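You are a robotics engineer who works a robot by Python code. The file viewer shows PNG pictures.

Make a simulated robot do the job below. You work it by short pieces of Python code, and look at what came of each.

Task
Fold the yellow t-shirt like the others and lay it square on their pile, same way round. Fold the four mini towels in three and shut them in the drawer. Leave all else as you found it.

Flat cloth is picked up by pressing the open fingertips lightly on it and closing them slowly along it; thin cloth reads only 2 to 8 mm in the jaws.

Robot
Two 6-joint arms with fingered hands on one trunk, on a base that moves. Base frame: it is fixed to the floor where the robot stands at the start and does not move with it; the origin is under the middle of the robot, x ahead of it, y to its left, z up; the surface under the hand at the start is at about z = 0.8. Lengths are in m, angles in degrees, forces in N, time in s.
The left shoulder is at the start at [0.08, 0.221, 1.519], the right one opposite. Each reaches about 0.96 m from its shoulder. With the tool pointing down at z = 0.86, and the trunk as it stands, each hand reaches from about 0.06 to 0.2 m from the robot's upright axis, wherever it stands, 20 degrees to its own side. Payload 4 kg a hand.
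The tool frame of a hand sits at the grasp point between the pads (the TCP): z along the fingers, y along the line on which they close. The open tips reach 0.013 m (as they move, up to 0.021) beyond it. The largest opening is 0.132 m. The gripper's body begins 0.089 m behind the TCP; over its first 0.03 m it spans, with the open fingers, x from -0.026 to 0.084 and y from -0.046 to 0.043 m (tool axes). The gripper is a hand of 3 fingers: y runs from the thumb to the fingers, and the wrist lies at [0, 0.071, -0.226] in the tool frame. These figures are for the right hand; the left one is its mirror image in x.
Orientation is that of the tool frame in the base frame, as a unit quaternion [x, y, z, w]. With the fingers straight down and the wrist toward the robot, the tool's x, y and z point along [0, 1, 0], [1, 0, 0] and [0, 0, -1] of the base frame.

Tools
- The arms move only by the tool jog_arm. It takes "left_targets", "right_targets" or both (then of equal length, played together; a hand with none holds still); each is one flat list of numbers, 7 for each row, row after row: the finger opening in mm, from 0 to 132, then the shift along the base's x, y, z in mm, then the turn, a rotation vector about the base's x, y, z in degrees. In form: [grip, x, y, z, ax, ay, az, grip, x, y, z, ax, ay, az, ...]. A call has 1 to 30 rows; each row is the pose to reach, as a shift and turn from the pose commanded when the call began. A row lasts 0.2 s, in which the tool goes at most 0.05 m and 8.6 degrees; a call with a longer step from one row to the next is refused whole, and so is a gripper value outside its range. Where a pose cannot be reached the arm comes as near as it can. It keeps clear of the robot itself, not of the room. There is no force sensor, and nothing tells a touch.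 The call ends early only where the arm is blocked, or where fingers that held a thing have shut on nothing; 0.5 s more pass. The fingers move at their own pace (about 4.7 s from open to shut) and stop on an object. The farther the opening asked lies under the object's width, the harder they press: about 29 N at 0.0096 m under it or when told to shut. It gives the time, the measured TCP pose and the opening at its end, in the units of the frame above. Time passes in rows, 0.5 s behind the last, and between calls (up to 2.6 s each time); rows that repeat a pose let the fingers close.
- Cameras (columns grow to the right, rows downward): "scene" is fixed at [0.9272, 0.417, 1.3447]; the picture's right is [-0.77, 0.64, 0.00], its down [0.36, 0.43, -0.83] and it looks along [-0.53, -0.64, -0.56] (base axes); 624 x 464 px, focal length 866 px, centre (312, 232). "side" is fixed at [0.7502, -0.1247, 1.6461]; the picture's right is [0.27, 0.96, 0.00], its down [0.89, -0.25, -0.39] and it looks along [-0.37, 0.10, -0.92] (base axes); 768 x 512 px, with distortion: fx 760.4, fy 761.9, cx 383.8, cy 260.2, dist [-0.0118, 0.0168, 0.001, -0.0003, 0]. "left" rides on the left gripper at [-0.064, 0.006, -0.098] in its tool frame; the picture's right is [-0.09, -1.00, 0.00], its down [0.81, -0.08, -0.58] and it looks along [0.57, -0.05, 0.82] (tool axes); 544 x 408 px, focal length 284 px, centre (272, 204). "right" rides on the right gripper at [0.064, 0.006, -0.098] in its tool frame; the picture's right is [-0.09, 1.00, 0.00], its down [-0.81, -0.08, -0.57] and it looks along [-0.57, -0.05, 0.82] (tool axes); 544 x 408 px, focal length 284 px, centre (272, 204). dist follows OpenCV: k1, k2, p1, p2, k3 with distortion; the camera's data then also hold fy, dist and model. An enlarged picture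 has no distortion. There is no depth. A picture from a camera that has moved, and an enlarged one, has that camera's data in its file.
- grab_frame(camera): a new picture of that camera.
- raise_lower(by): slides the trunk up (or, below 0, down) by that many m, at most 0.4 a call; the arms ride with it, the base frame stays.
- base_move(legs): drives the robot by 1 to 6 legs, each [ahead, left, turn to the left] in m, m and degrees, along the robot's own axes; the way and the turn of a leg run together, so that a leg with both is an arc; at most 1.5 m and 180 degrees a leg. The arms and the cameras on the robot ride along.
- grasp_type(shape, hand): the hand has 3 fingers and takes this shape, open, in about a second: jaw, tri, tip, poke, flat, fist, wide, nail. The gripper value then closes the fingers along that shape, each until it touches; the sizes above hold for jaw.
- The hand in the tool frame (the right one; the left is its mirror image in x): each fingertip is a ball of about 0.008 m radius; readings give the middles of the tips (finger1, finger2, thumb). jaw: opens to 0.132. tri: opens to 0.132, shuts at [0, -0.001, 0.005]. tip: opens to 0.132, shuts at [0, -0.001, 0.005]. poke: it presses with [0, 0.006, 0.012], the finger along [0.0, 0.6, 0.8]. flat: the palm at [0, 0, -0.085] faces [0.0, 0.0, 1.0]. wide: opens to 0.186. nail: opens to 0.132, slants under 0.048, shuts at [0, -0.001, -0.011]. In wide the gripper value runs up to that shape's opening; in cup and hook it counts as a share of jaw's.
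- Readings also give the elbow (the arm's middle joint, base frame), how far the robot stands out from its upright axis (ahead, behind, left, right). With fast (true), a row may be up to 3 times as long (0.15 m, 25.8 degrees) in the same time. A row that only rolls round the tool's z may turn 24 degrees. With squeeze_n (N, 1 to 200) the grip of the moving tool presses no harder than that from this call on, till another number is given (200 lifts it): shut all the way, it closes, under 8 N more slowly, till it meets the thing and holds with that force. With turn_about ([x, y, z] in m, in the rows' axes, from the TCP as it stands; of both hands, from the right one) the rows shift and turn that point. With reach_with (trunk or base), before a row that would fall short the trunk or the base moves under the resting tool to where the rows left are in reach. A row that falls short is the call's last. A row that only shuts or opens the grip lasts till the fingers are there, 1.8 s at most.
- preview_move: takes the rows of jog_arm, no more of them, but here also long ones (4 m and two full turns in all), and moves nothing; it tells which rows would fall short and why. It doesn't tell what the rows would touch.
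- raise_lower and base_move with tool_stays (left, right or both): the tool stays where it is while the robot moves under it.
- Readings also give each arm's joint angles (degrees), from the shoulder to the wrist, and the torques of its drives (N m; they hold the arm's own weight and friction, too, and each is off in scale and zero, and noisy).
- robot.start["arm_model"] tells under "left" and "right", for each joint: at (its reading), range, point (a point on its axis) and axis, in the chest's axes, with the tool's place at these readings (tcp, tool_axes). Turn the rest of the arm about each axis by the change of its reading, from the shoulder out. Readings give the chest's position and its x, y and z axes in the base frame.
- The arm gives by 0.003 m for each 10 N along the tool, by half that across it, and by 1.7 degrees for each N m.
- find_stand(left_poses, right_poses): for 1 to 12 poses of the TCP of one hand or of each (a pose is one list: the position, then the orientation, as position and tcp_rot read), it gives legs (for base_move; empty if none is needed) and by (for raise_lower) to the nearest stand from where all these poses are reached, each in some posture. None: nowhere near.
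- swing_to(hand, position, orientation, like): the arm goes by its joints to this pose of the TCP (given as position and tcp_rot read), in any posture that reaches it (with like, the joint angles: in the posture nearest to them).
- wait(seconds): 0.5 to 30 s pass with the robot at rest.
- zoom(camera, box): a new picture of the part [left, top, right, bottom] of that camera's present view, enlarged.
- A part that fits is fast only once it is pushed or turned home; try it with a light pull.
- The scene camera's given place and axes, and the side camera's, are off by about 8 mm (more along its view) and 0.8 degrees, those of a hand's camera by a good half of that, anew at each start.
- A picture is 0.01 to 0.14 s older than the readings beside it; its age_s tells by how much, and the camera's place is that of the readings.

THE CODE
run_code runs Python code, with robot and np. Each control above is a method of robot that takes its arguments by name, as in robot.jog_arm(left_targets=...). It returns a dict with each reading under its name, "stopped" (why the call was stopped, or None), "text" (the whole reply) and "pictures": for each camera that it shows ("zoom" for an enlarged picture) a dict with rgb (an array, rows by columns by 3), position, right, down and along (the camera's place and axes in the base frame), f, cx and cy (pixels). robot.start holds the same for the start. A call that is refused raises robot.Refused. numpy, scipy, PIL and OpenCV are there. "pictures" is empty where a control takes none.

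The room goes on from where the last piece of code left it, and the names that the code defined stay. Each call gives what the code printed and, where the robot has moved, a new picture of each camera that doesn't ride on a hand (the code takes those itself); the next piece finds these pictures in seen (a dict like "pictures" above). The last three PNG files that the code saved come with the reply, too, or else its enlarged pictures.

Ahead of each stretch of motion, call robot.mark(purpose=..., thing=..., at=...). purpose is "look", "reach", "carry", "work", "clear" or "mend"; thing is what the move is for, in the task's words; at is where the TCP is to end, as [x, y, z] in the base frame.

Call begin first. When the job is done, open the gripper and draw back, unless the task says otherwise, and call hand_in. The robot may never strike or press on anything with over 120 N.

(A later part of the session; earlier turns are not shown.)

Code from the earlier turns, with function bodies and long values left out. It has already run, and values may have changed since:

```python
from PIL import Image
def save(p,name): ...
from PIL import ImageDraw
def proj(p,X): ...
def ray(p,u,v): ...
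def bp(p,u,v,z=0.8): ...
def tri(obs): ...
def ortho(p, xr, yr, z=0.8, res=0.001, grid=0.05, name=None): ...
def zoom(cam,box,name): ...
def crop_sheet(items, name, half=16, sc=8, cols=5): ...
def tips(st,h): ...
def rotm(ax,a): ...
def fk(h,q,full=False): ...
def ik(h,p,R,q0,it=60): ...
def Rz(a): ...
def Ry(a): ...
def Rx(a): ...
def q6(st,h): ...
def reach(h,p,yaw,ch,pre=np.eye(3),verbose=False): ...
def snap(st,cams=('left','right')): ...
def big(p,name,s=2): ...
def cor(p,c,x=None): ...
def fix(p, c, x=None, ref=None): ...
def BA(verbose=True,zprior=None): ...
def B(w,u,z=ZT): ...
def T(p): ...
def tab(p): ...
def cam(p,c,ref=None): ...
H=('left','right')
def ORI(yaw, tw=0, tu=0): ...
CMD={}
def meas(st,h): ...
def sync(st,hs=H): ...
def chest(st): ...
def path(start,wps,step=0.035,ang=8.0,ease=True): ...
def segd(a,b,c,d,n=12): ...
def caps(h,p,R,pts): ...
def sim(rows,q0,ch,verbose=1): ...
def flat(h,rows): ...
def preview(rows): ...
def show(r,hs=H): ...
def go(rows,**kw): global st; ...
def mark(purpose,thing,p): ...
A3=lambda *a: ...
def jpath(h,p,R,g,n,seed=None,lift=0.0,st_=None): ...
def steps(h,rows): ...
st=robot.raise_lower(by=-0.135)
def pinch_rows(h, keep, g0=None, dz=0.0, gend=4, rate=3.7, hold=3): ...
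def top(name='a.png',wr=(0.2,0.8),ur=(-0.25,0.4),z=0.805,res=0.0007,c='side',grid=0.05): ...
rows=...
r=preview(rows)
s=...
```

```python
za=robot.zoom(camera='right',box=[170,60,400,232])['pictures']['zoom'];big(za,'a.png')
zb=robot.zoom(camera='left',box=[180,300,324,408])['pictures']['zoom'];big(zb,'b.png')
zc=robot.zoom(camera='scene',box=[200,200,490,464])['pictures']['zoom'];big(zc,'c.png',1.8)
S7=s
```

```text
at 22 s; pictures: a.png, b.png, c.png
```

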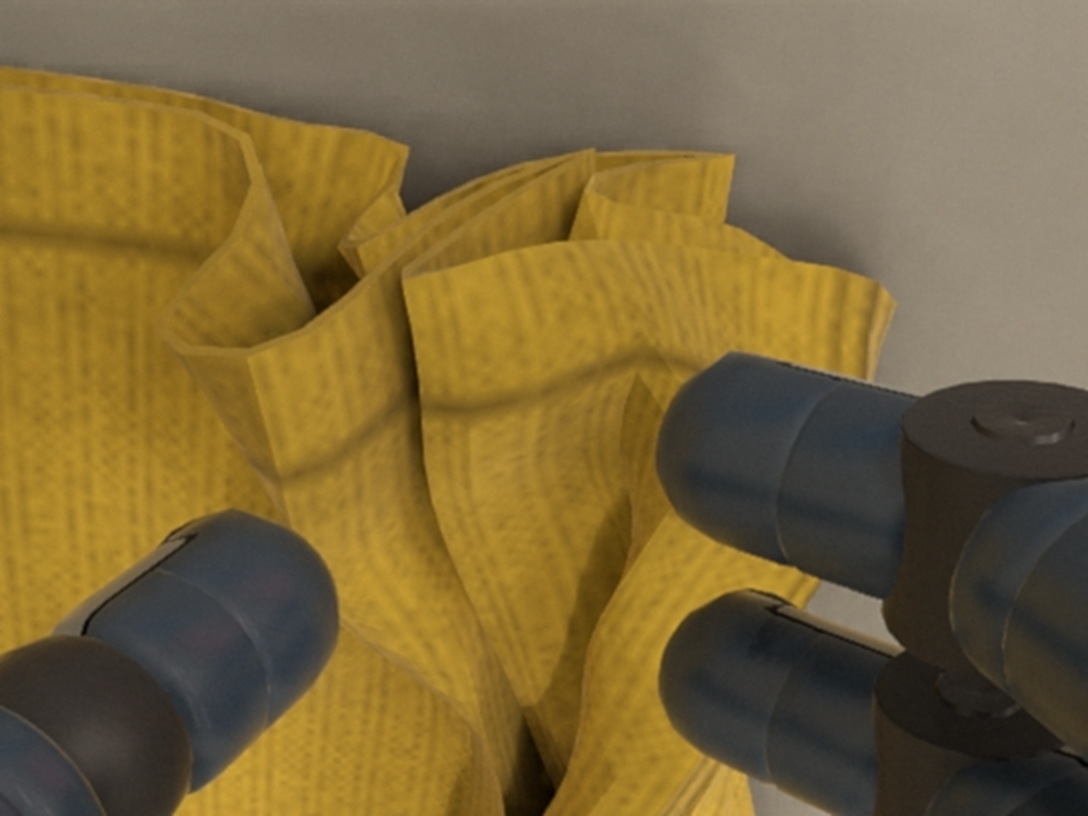

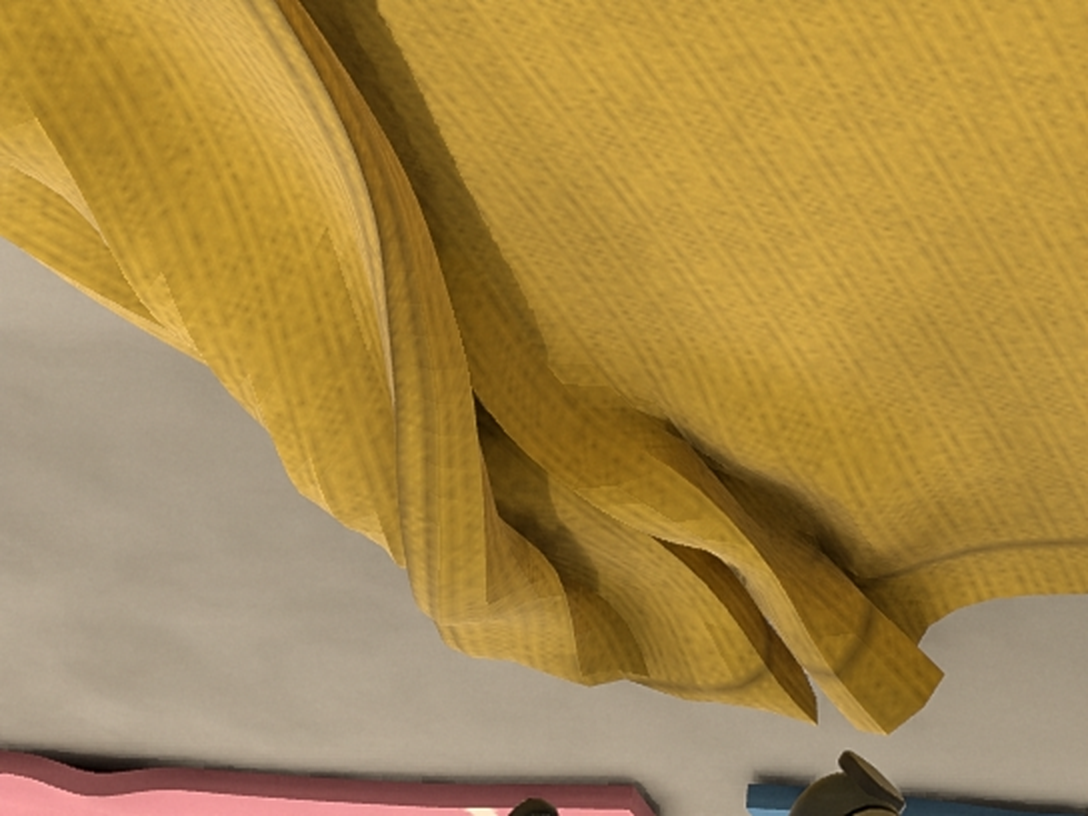

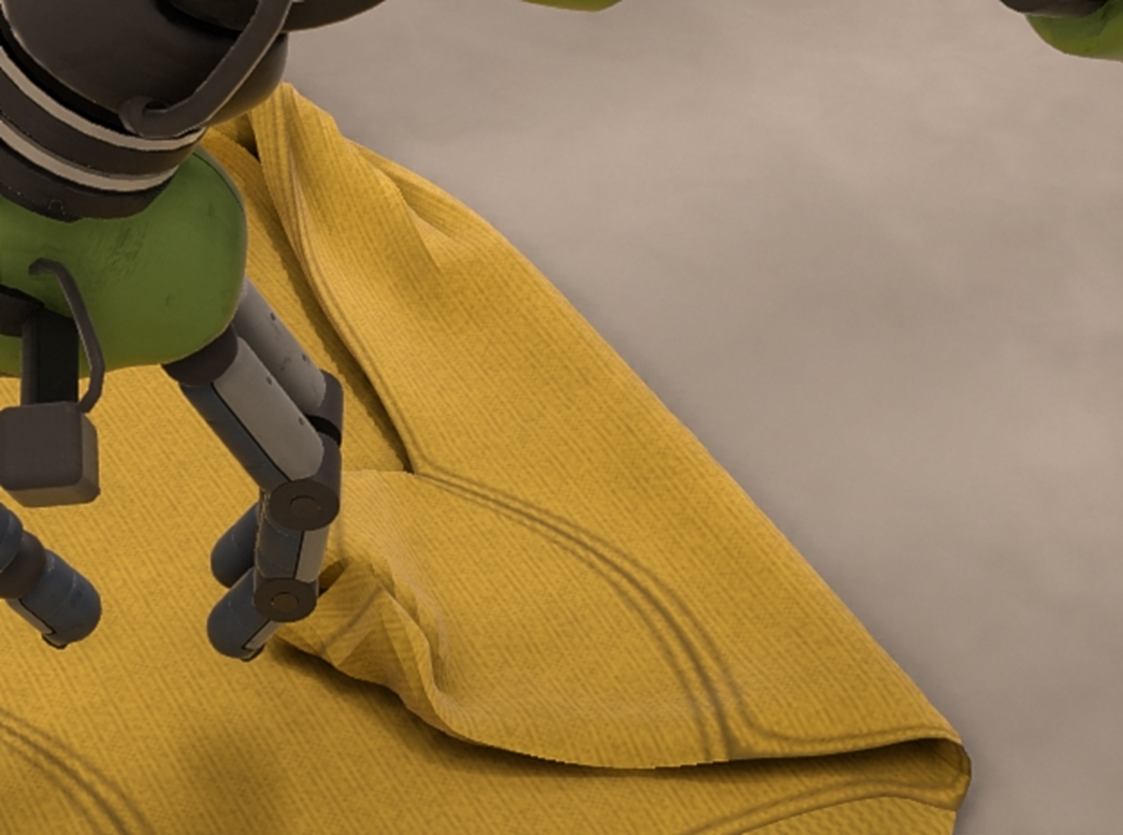

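```python
cza=cam(za,'right',S7['right']);czb=cam(zb,'left',S7['left']);czc=cam(zc,'scene',seen['scene'])
for n,o in {'corner':[(cza,895/2,300/2),(czb,445/2,648/2)],'fold1':[(cza,403/2,272/2),(czb,817/2,722/2)],'fold2':[(cza,250/2,352/2),(czb,888/2,733/2)],'fold3':[(cza,165/2,335/2),(czb,942/2,675/2)]}.items():
    X,e=tri(o);print(n,X.round(4),e)
zd=robot.zoom(camera='right',box=[140,320,260,408])['pictures']['zoom'];big(zd,'a.png')
ortho(czc,(0.40,0.66),(0.05,0.33),z=0.812,res=0.0004,grid=0.02,name='b.png')
ortho(cam(S7['left'],'left'),(0.40,0.80),(0.0,0.33),z=0.810,res=0.0005,grid=0.02,name='c.png')
```

```text
corner [ 0.4863 -0.1304  0.8162] [array([19.8, 11.7]), array([14.3, -7.1])]
fold1 [ 0.548  -0.129   0.8272] [array([0.4, 0.2]), array([ 0.3, -0.1])]
fold2 [ 0.5614 -0.1204  0.8312] [array([-0.5, -0.2]), array([-0.3, -0. ])]
fold3 [ 0.5696 -0.1177  0.824 ] [array([-2.2, -0.8]), array([-1.5, -0.1])]
at 22 s; pictures: a.png, b.png, c.png
```

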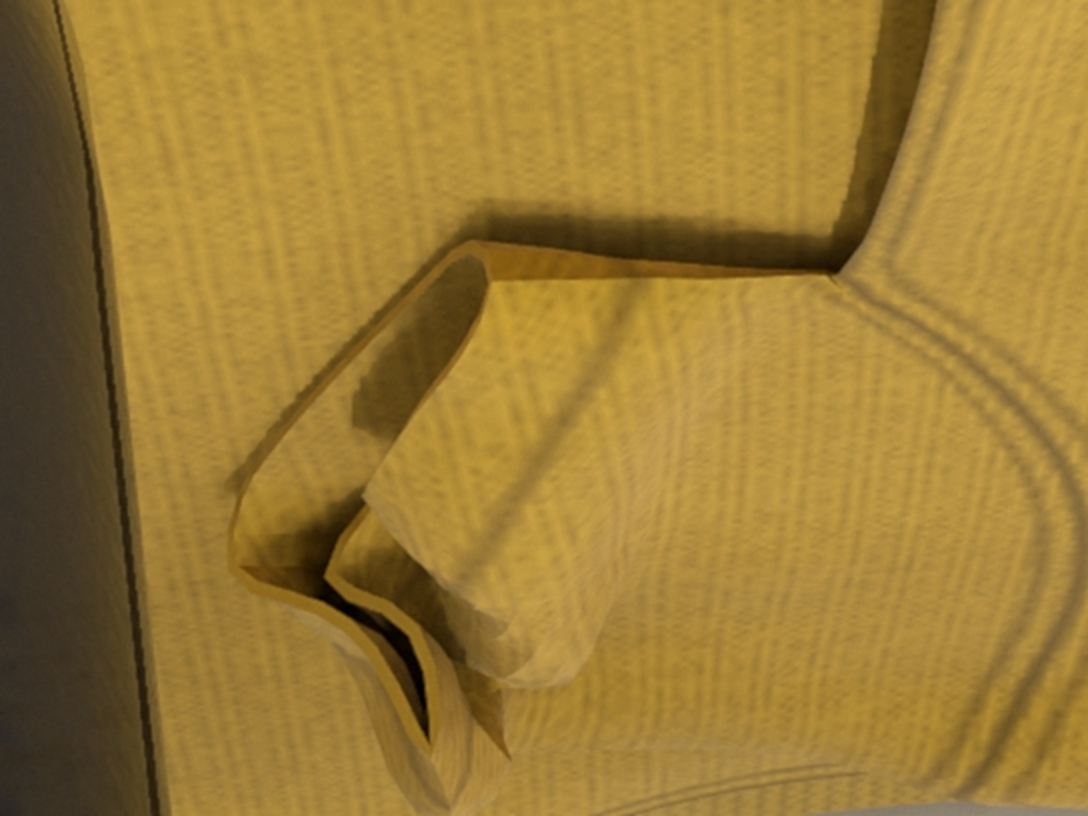

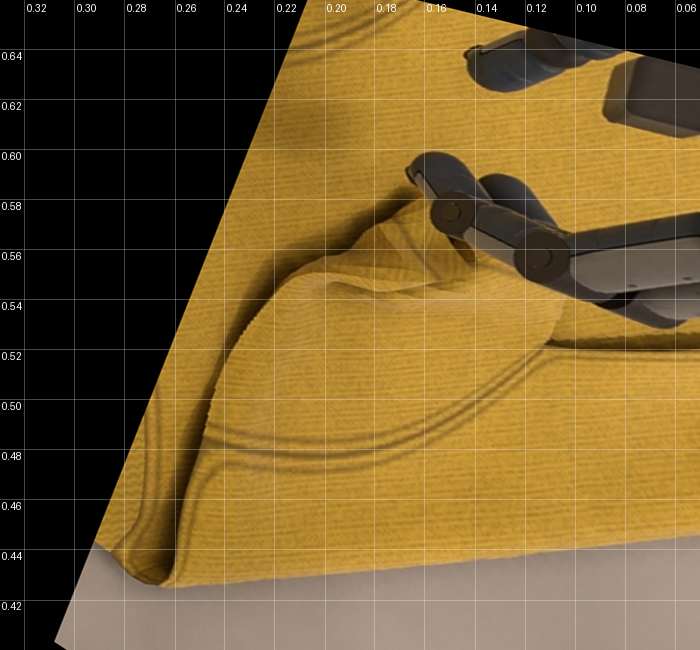

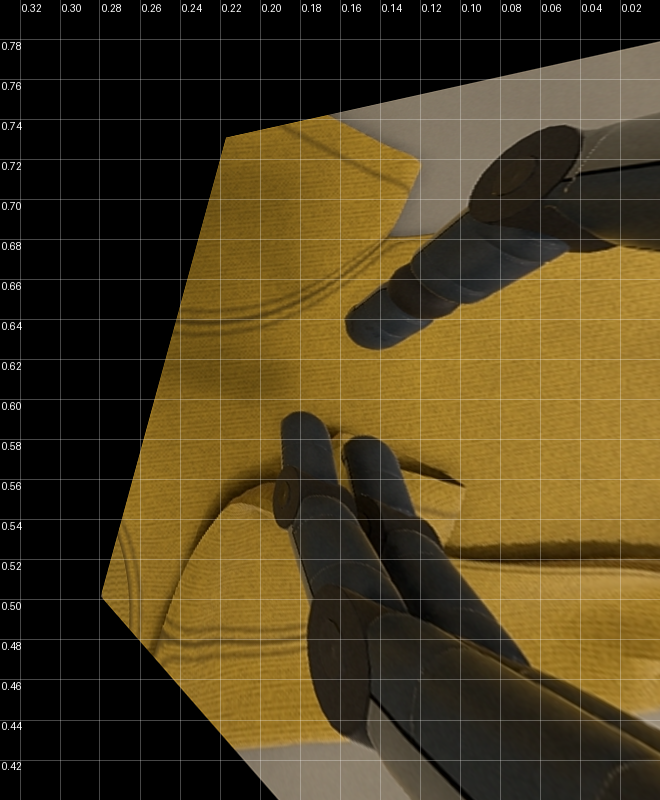

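```python
czd=cam(zd,'right',S7['right'])
ze=robot.zoom(camera='scene',box=[235,355,325,425])['pictures']['zoom'];cze=cam(ze,'scene',seen['scene'])
zf=robot.zoom(camera='side',box=[360,345,460,415])['pictures']['zoom'];czf=cam(zf,'side',seen['side'])
def epi(src,pts,dst,name,s=2,zs=(0.805,0.815,0.825,0.835)):
    im=Image.fromarray(dst['rgb']).resize((int(dst['rgb'].shape[1]*s),int(dst['rgb'].shape[0]*s)),Image.LANCZOS);d=ImageDraw.Draw(im)
    for k,(u,v) in enumerate(pts):
        X=np.array([bp(src,u,v,z) for z in zs]);uv=proj(dst,X)*s;col=[(255,0,0),(0,255,255),(0,0,255),(255,0,255),(255,255,255)][k%5]
        d.line([tuple(x) for x in uv],fill=col)
        for x,z in zip(uv,zs):d.ellipse([x[0]-2,x[1]-2,x[0]+2,x[1]+2],outline=col);d.text((x[0]+3,x[1]),f'{z:.3f}',fill=col)
        print(k,X.round(3).tolist())
    im.save(name)
epi(czd,[(432/2,750/2),(232/2,565/2),(365/2,497/2),(510/2,757/2)],cze,'a.png',1.7)
epi(czd,[(432/2,750/2),(232/2,565/2),(365/2,497/2),(510/2,757/2)],czf,'b.png',1.5)
epi(cza,[(895/2,300/2),(810/2,600/2),(733/2,155/2),(650/2,350/2)],czb,'c.png',2)
```

```text
0 [[0.556, 0.245, 0.805], [0.557, 0.217, 0.815], [0.558, 0.188, 0.825], [0.559, 0.16, 0.835]]
1 [[0.583, 0.185, 0.805], [0.582, 0.161, 0.815], [0.581, 0.137, 0.825], [0.58, 0.112, 0.835]]
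2 [[0.569, 0.169, 0.805], [0.569, 0.146, 0.815], [0.569, 0.122, 0.825], [0.569, 0.099, 0.835]]
3 [[0.545, 0.249, 0.805], [0.547, 0.221, 0.815], [0.549, 0.192, 0.825], [0.55, 0.163, 0.835]]
0 [[0.556, 0.245, 0.805], [0.557, 0.217, 0.815], [0.558, 0.188, 0.825], [0.559, 0.16, 0.835]]
1 [[0.583, 0.185, 0.805], [0.582, 0.161, 0.815], [0.581, 0.137, 0.825], [0.58, 0.112, 0.835]]
2 [[0.569, 0.169, 0.805], [0.569, 0.146, 0.815], [0.569, 0.122, 0.825], [0.569, 0.099, 0.835]]
3 [[0.545, 0.249, 0.805], [0.547, 0.221, 0.815], [0.549, 0.192, 0.825], [0.55, 0.163, 0.835]]
0 [[0.486, -0.129, 0.805], [0.491, -0.132, 0.815], [0.497, -0.135, 0.825], [0.503, -0.138, 0.835]]
1 [[0.48, -0.087, 0.805], [0.486, -0.092, 0.815], [0.492, -0.098, 0.825], [0.498, -0.104, 0.835]]
2 [[0.511, -0.141, 0.805], [0.515, -0.143, 0.815], [0.519, -0.145, 0.825], [0.523, -0.147, 0.835]]
3 [[0.514, -0.118, 0.805], [0.517, -0.121, 0.815], [0.521, -0.125, 0.825], [0.525, -0.129, 0.835]]
at 22 s; pictures: a.png, b.png, c.png
```

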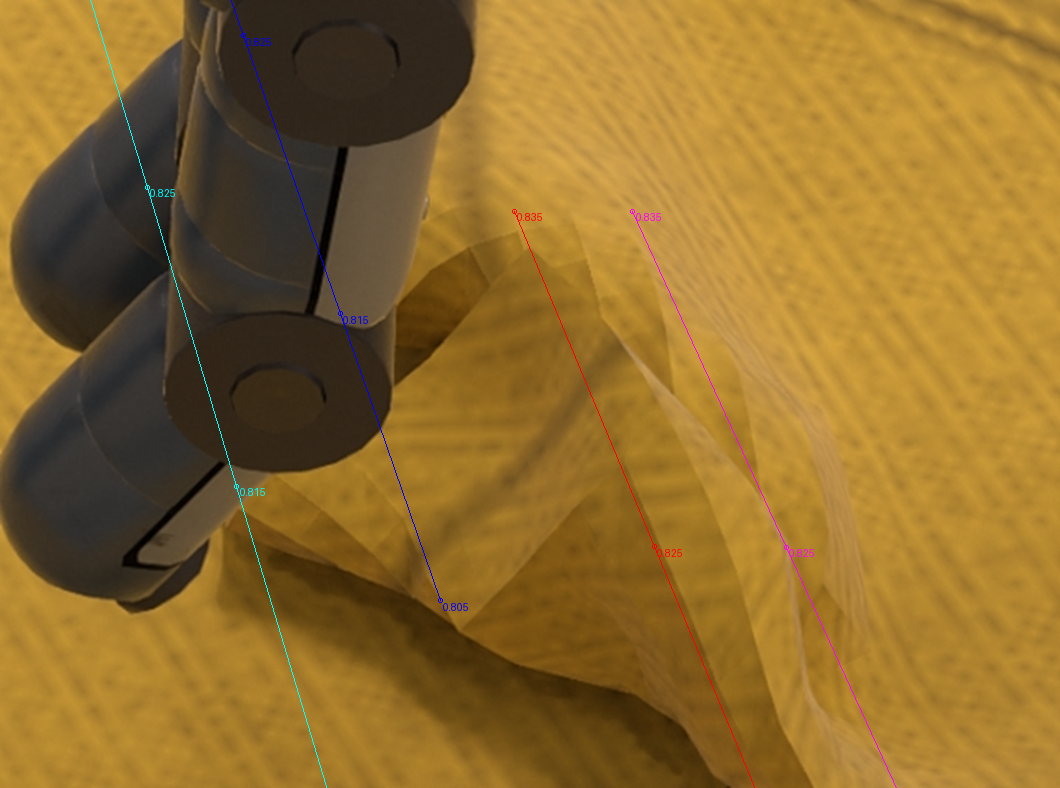

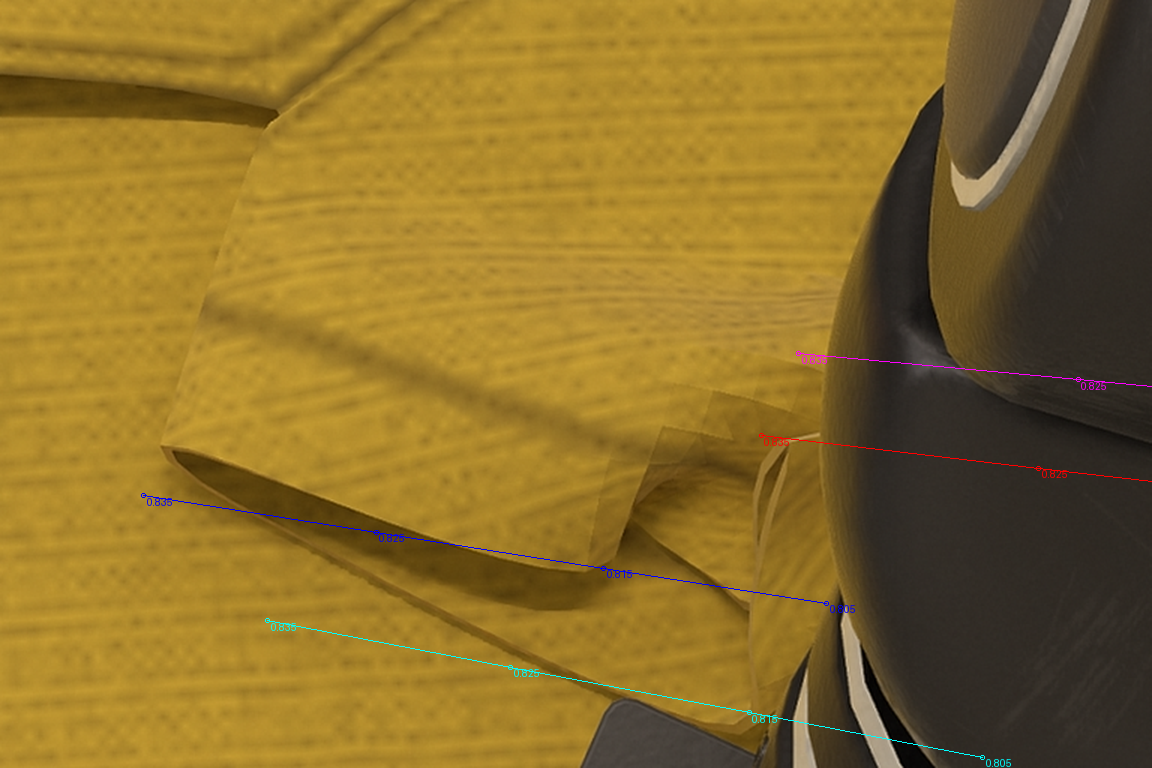

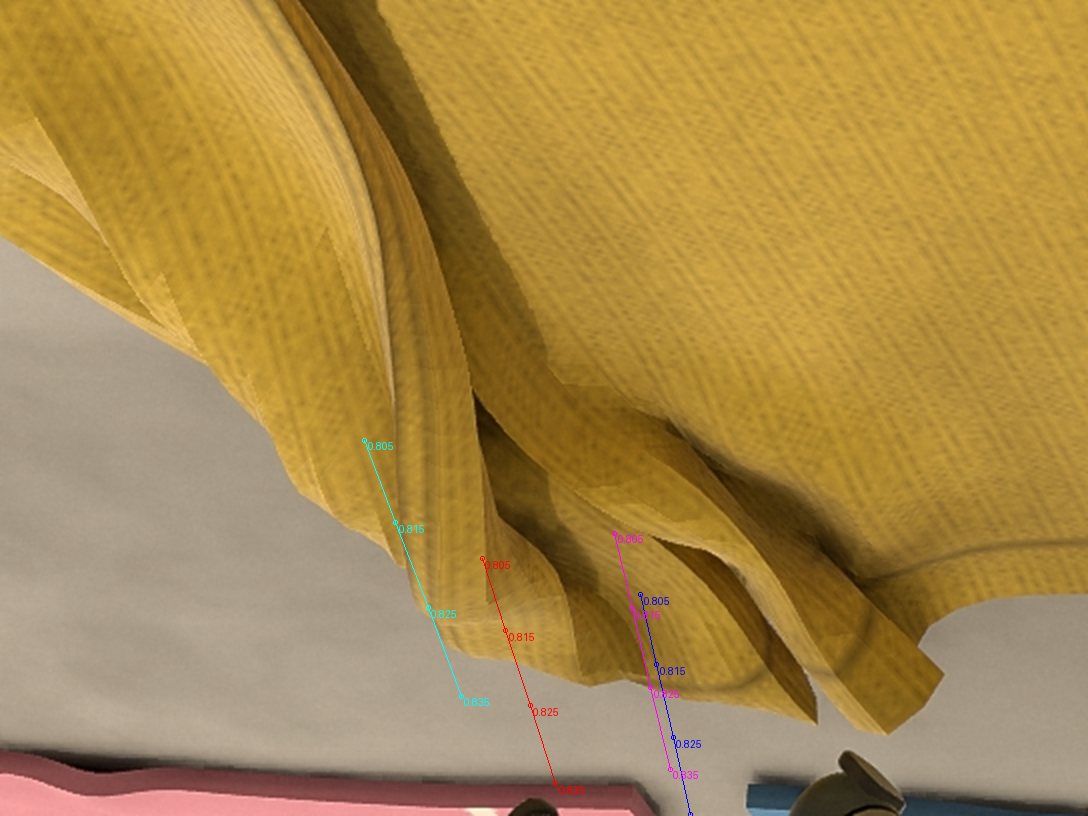

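```python
pl=A3(0.558,0.178,0.828);pr=A3(0.500,-0.113,0.8255)
rows={'left':path(CMD['left'],[(A3(.572,.179,.866),ORI(160,0),32,3),(pl+[0,0,0.018],ORI(160,0),32,2),(pl,ORI(160,0),32,2)]),
 'right':path(CMD['right'],[(A3(.500,-.112,.862),ORI(-162,-14),30,3),(pr+[-0.005,0,0.016],ORI(-162,-25),30,2),(pr,ORI(-162,-25),30,2)])}
print([steps(h,rows[h]) for h in H])
r=preview(rows)
if 'every row' in r['text']:
    mark('mend','yellow t-shirt',pr)
    go(rows)
    s=snap(st)
    big(s['left'],'a.png');big(s['right'],'b.png')
```

```text
[(np.float64(0.02), np.float64(2.7)), (np.float64(0.018), np.float64(7.3))]
every row is in reach
left fingertips at the last pose, as now bent (base frame): [[0.575, 0.011, 0.822], [0.56, -0.007, 0.822], [0.603, -0.026, 0.823]]
right fingertips at the last pose, as now bent (base frame): [[0.417, -0.281, 0.813], [0.418, -0.257, 0.81], [0.459, -0.269, 0.83]]
t 24.3 stopped None
left [0.5579 0.1768 0.8273] d [-0.1 -1.2 -0.7] dR [-0.1  0.1 -0. ] gap 0.0313 q [-11, 6, 97, 6, -63, 170] tq [0.5, 11.63, 7.91, 0.12, 0.7, -0.11]
   tips [[-0.012, 0.0235, 0.006], [0.012, 0.0243, 0.0048], [0.0002, -0.0244, 0.0041]] z [0.8213 0.8225 0.8232]
right [ 0.4996 -0.1136  0.8248] d [-0.4 -0.6 -0.7] dR [0.2 0.1 0.1] gap 0.0299 q [-5, -18, 112, 14, -31, 156] tq [0.52, 1.1, 4.5, 0.16, 1.13, -0.1]
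   tips [[0.0119, 0.0226, 0.005], [-0.0121, 0.0229, 0.0052], [-0.0001, -0.0245, 0.0042]] z [0.8127 0.8094 0.8308]
at 24 s; pictures: scene, side, a.png, b.png
```

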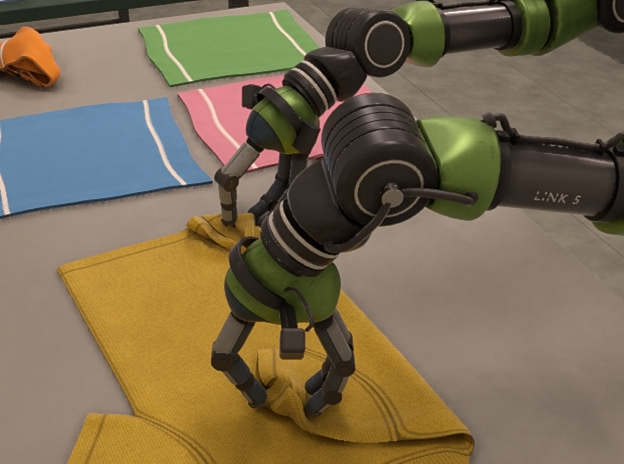

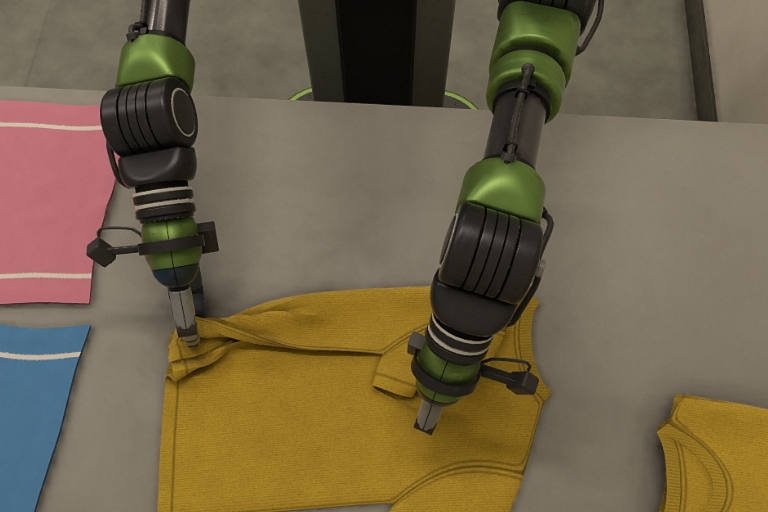

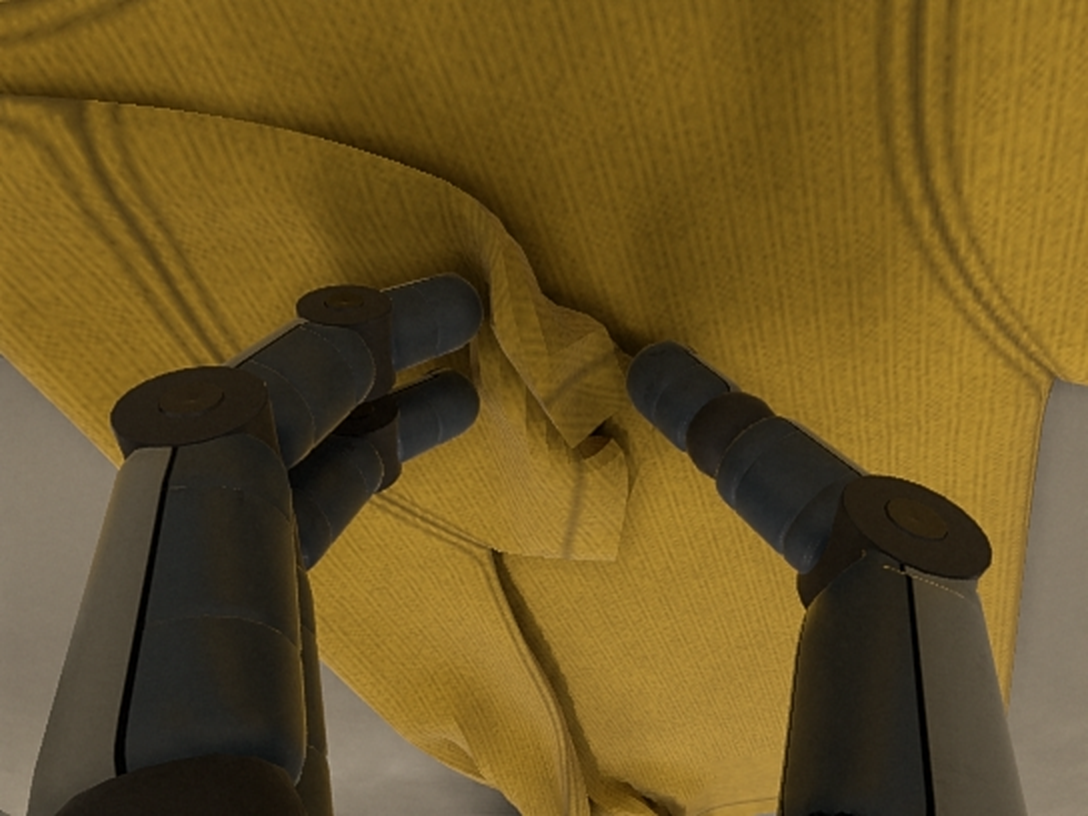

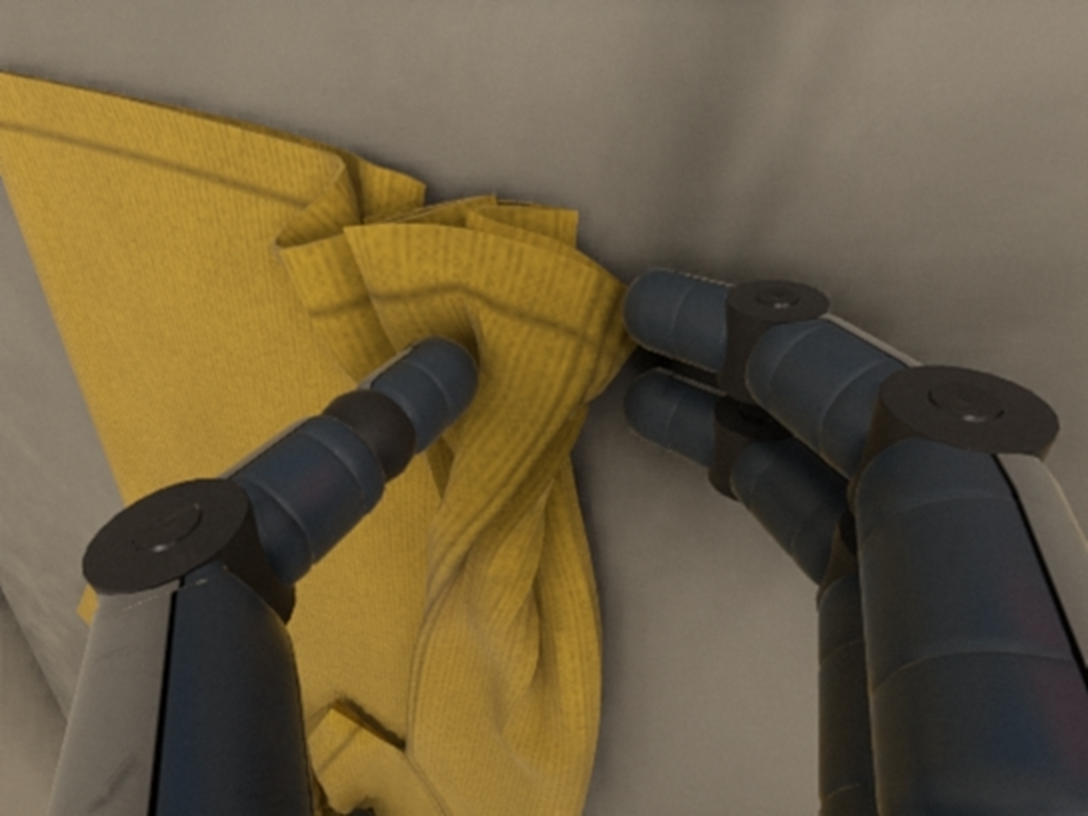

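```python
rows={'left':path(CMD['left'],[(pl+[0.002,0,0.0],ORI(160,0),0,7)]),
 'right':path(CMD['right'],[(pr+[-0.003,0,0.001],ORI(-162,-25),0,7)])}
for h in H:rows[h]+=[rows[h][-1]]
mark('mend','yellow t-shirt',pr)
go(rows)
s=snap(st)
big(s['left'],'a.png');big(s['right'],'b.png')
```

```text
t 27.0 stopped None
left [0.5593 0.1768 0.8272] d [-0.7 -1.2 -0.8] dR [-0.1  0.1 -0. ] gap 0.0079 q [-11, 6, 96, 6, -63, 170] tq [0.47, 11.54, 8.42, 0.1, 0.71, -0.07]
   tips [[-0.0116, 0.0059, 0.0029], [0.0127, 0.0071, 0.0022], [-0.0001, -0.0051, -0.0003]] z [0.8243 0.825  0.8275]
right [ 0.4961 -0.1139  0.8253] d [-0.9 -0.9 -1.2] dR [0.1 0.2 0.1] gap 0.0083 q [-5, -19, 113, 14, -31, 156] tq [0.58, 1.39, 4.44, 0.08, 0.97, -0.1]
   tips [[0.0119, 0.0072, 0.003], [-0.012, 0.0063, 0.0024], [0.0004, -0.0058, 0.0]] z [0.8212 0.8191 0.8277]
at 27 s; pictures: scene, side, a.png, b.png
```

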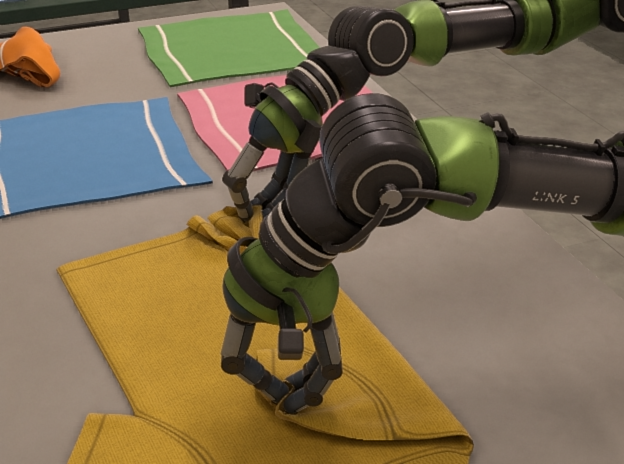

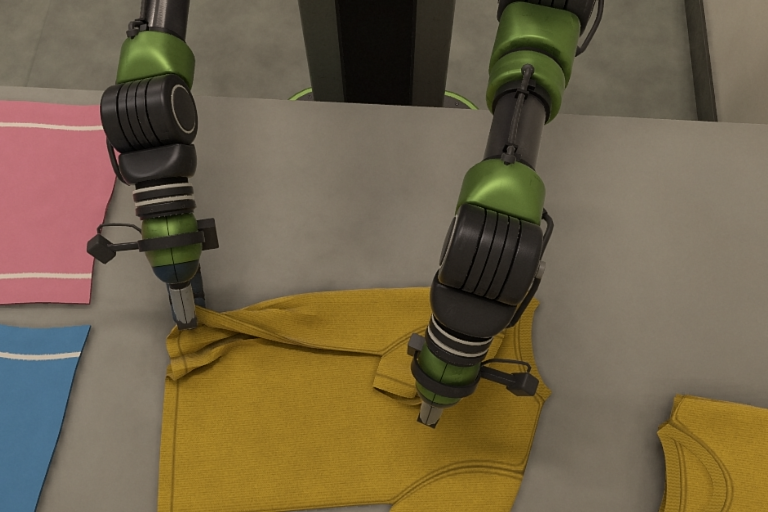

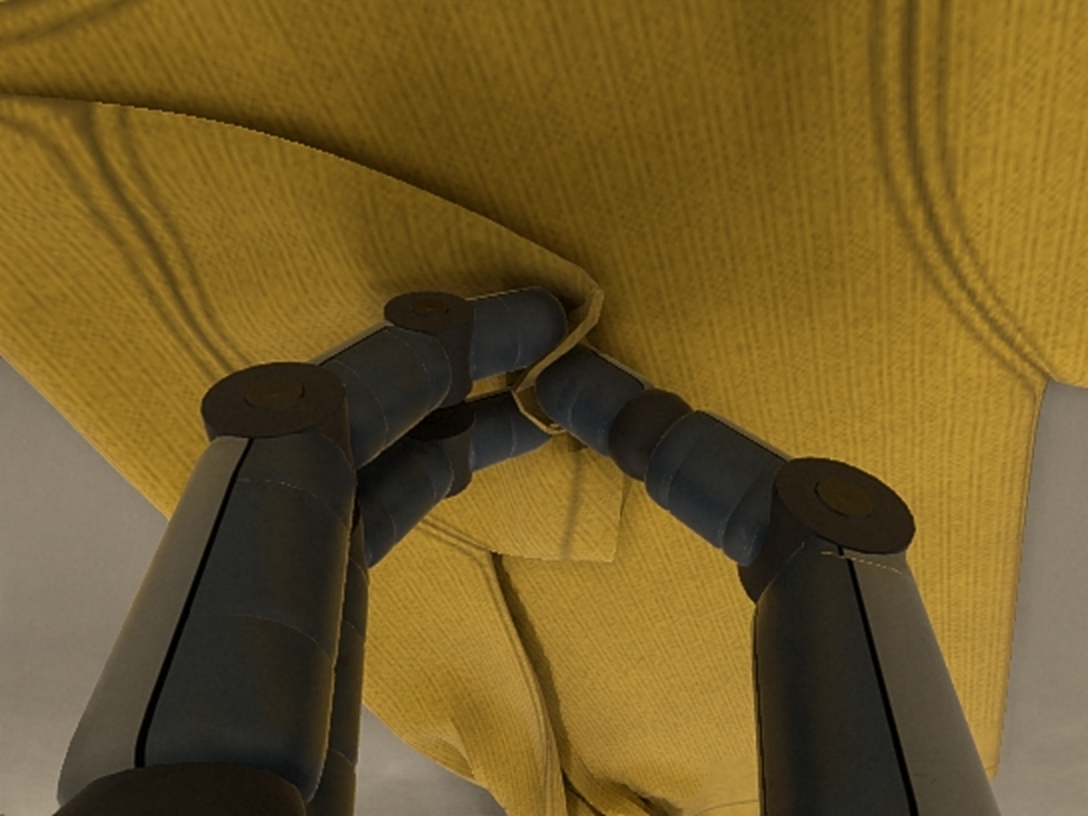

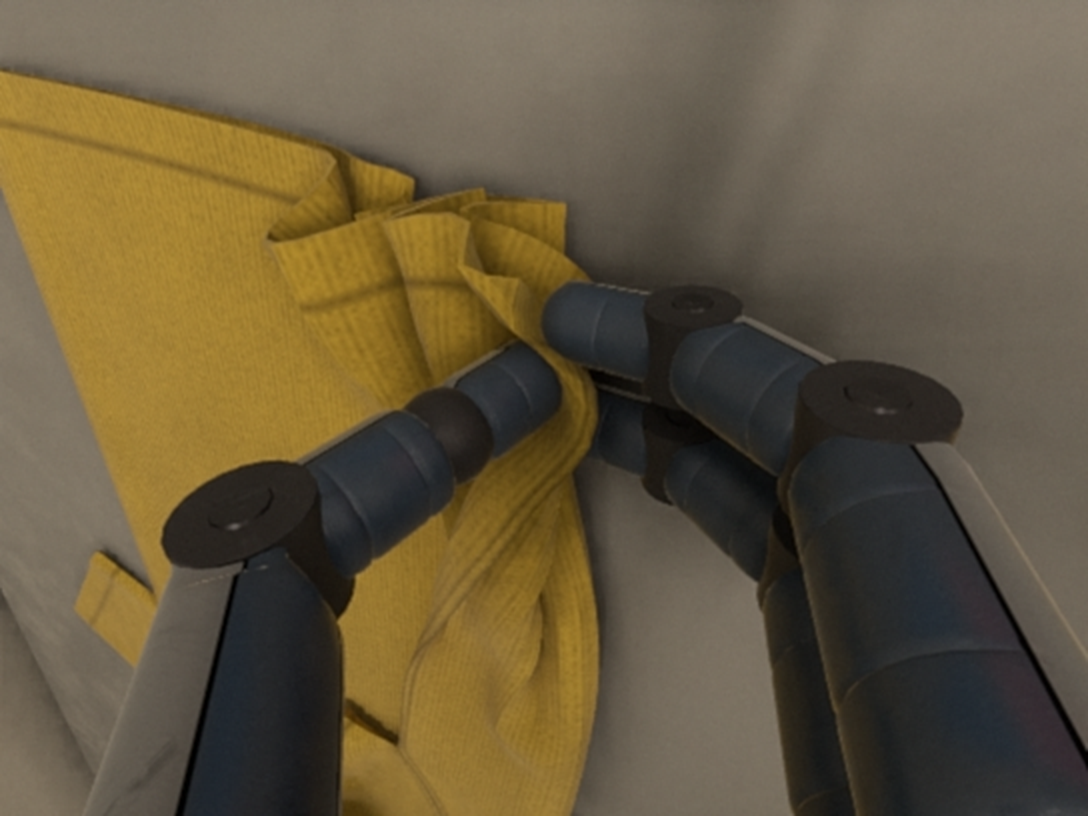

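```python
rows={'left':path(CMD['left'],[(A3(.50,.179,.875),ORI(157,0),0,4),(A3(.425,.18,.925),ORI(152,-5),0,5),(A3(.372,.18,.912),ORI(148,-10),0,5)]),
 'right':path(CMD['right'],[(A3(.46,-.113,.85),ORI(-162,-25),0,4),(A3(.405,-.114,.848),ORI(-162,-25),0,5),(A3(.362,-.114,.835),ORI(-160,-25),0,5)])}
print([steps(h,rows[h]) for h in H],[round(np.linalg.norm(a[0]-b[0]),3) for a,b in zip(rows['left'],rows['right'])])
q=sim(rows,{h:q6(st,h) for h in H},chest(st),5)
r=preview(rows)
if 'every row' in r['text']:
    mark('mend','yellow t-shirt',rows['right'][-1][0])
    go(rows)
    s=snap(st)
    big(s['left'],'a.png');big(s['right'],'b.png');top('c.png')
```

```text
[(np.float64(0.021), np.float64(1.4)), (np.float64(0.012), np.float64(0.4))] [np.float64(0.297), np.float64(0.296), np.float64(0.296), np.float64(0.296), np.float64(0.297), np.float64(0.299), np.float64(0.301), np.float64(0.304), np.float64(0.305), np.float64(0.305), np.float64(0.305), np.float64(0.305), np.float64(0.305), np.float64(0.304)]
 0 l [-11, 5, 100, 7, -66, 170] e0 dq3 elb[0.15, 0.27, 1.01] wr[0.48, 0.2, 1.07] | r [-5, -19, 114, 13, -32, 158] e0 dq2 elb[-0.01, -0.17, 1.02] wr[0.33, -0.13, 1.01] | gap 0.211 wrist/palm
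 5 l [-13, -5, 121, 8, -75, 168] e0 dq4 elb[0.08, 0.28, 1.01] wr[0.4, 0.21, 1.12] | r [-6, -27, 122, 11, -31, 160] e0 dq2 elb[-0.06, -0.17, 1.03] wr[0.28, -0.14, 1.03] | gap 0.214 wrist/wrist
10 l [-16, -17, 135, 8, -72, 166] e0 dq3 elb[0.01, 0.3, 1.01] wr[0.31, 0.21, 1.14] | r [-8, -36, 126, 10, -27, 160] e0 dq1 elb[-0.11, -0.19, 1.06] wr[0.23, -0.14, 1.02] | gap 0.215 palm/wrist
13 l [-19, -25, 137, 7, -64, 164] e0 dq3 elb[-0.04, 0.32, 1.03] wr[0.27, 0.22, 1.12] | r [-9, -39, 126, 12, -23, 158] e0 dq1 elb[-0.13, -0.19, 1.07] wr[0.21, -0.14, 1.01] | gap 0.212 palm/wrist
every row is in reach
left fingertips at the last pose, as now bent (base frame): [[0.415, 0.062, 0.908], [0.397, 0.047, 0.907], [0.412, 0.046, 0.912]]
right fingertips at the last pose, as now bent (base frame): [[0.3, -0.237, 0.83], [0.3, -0.214, 0.827], [0.311, -0.224, 0.837]]
t 30.7 stopped None
left [0.3712 0.179  0.9119] d [-0.8 -1.  -0.1] dR [-0.2  0.1 -0.2] gap 0.0079 q [-19, -25, 138, 7, -64, 164] tq [0.87, 1.5, 8.39, 0.17, 0.7, -0.16]
   tips [[-0.0116, 0.0059, 0.0029], [0.0127, 0.0071, 0.0022], [-0.0001, -0.0051, -0.0003]] z [0.9092 0.9076 0.913 ]
right [ 0.3605 -0.1144  0.8345] d [-1.5 -0.4 -0.5] dR [0.3 0.1 0.1] gap 0.0083 q [-9, -40, 126, 13, -22, 157] tq [0.92, -4.57, 4.31, 0.13, 1.04, -0.12]
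   tips [[0.0119, 0.0072, 0.003], [-0.012, 0.0063, 0.0024], [0.0004, -0.0058, 0.0]] z [0.8306 0.8282 0.8369]
at 31 s; pictures: scene, side, a.png, b.png, c.png
```

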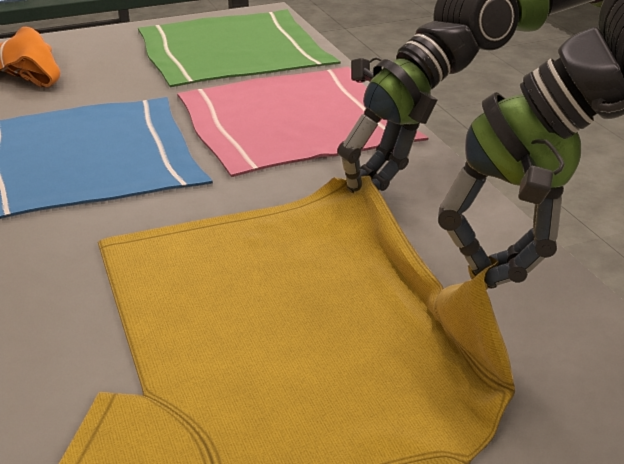

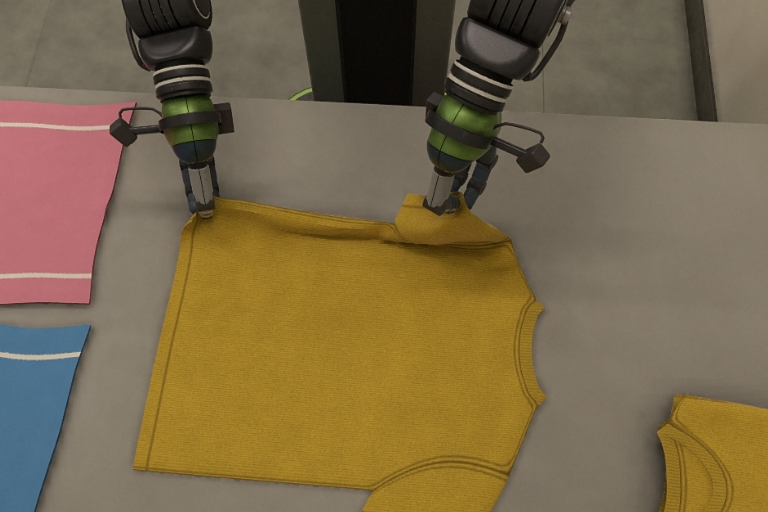

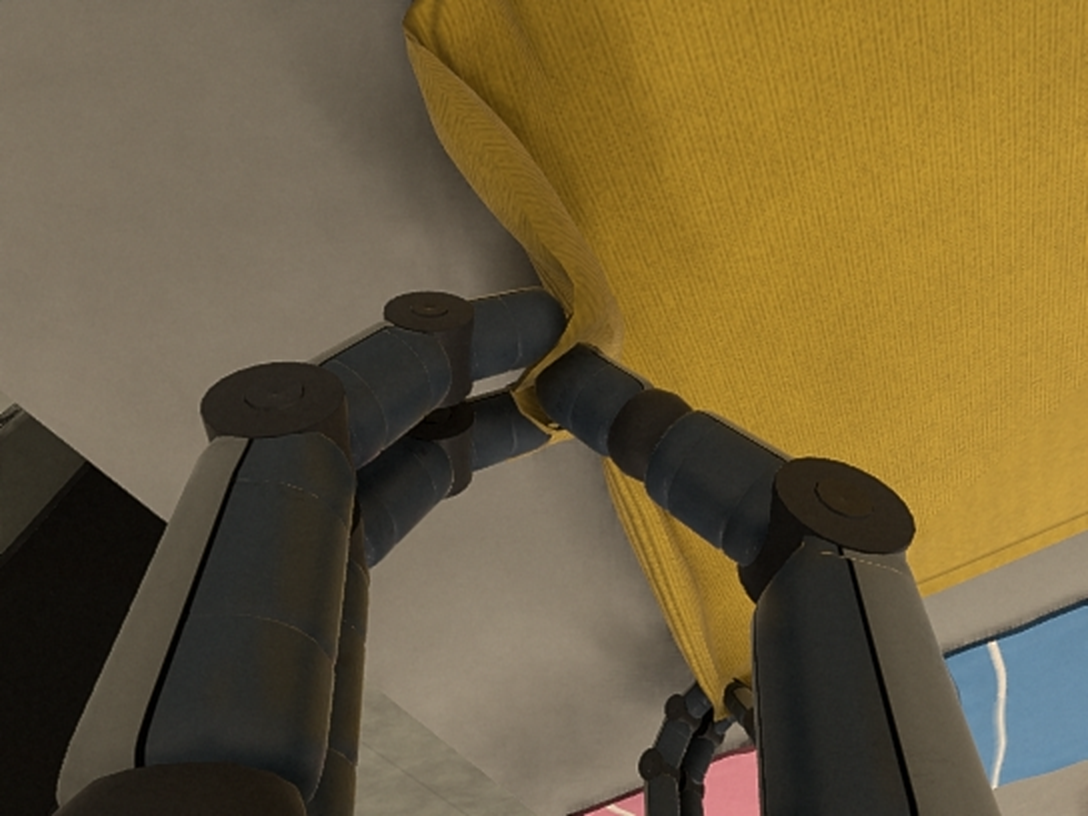

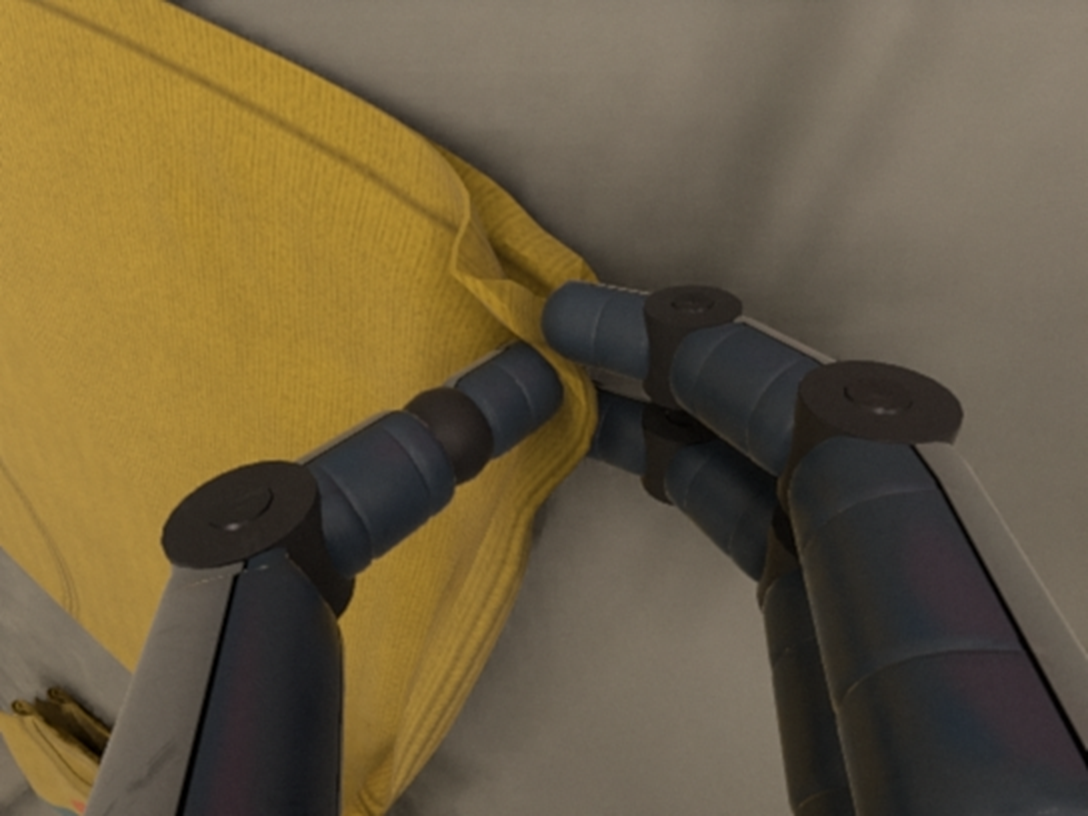

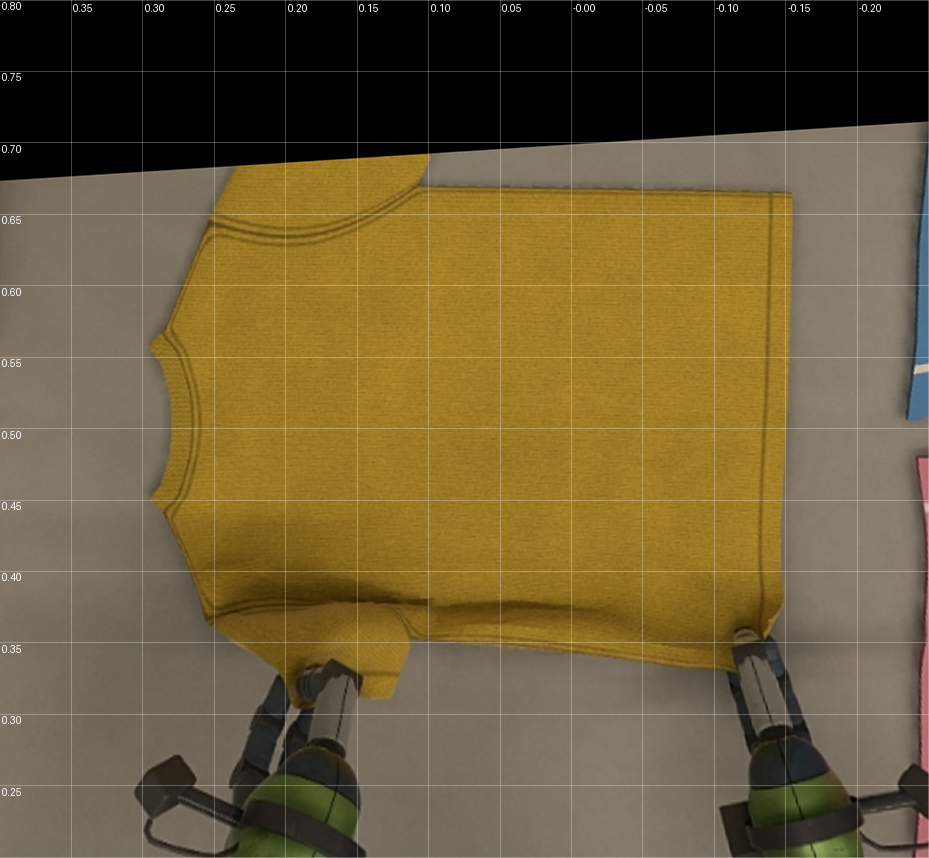

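```python
rows={'left':path(CMD['left'],[(A3(.405,.18,.933),ORI(152,3),0,4),(A3(.465,.18,.889),ORI(156,22),0,4),(A3(.521,.18,.833),ORI(158,42),0,5)]),
 'right':path(CMD['right'],[(A3(.400,-.114,.851),ORI(-162,0),0,4),(A3(.420,-.114,.845),ORI(-162,22),0,4),(A3(.434,-.114,.832),ORI(-161,42),0,5)])}
print([steps(h,rows[h]) for h in H],[round(np.linalg.norm(a[0]-b[0]),3) for a,b in zip(rows['left'],rows['right'])])
r=preview(rows)
if 'every row' in r['text']:
    mark('work','yellow t-shirt',rows['left'][-1][0])
    go(rows)
    s=snap(st)
    big(s['left'],'a.png');big(s['right'],'b.png');top('c.png')
```

```text
[(np.float64(0.022), np.float64(4.9)), (np.float64(0.013), np.float64(6.3))] [np.float64(0.305), np.float64(0.305), np.float64(0.305), np.float64(0.305), np.float64(0.304), np.float64(0.303), np.float64(0.301), np.float64(0.301), np.float64(0.301), np.float64(0.302), np.float64(0.303), np.float64(0.305), np.float64(0.307)]
every row is in reach
left fingertips at the last pose, as now bent (base frame): [[0.552, 0.016, 0.831], [0.539, -0.003, 0.838], [0.553, -0.001, 0.829]]
right fingertips at the last pose, as now bent (base frame): [[0.365, -0.259, 0.831], [0.367, -0.236, 0.836], [0.378, -0.247, 0.827]]
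t 34.3 stopped None
left [0.5202 0.1792 0.8322] d [-0.8 -0.8 -0.8] dR [-0.1  0.   0.1] gap 0.0079 q [-8, 27, 66, 14, -95, 172] tq [0.49, 17.38, 8.0, 0.14, 0.03, -0.08]
   tips [[-0.0116, 0.0059, 0.0029], [0.0126, 0.0057, 0.0015], [-0.0001, -0.0051, -0.0003]] z [0.8308 0.8378 0.8292]
right [ 0.4332 -0.1144  0.8309] d [-0.8 -0.4 -1.1] dR [ 0.2 -0.2 -0.5] gap 0.0079 q [-2, 11, 89, 13, -102, 171] tq [0.79, 9.07, 4.15, 0.2, -0.32, -0.01]
   tips [[0.0119, 0.0072, 0.003], [-0.012, 0.0063, 0.0024], [0.0003, -0.0047, -0.0001]] z [0.8306 0.8357 0.828 ]
at 34 s; pictures: scene, side, a.png, b.png, c.png
```

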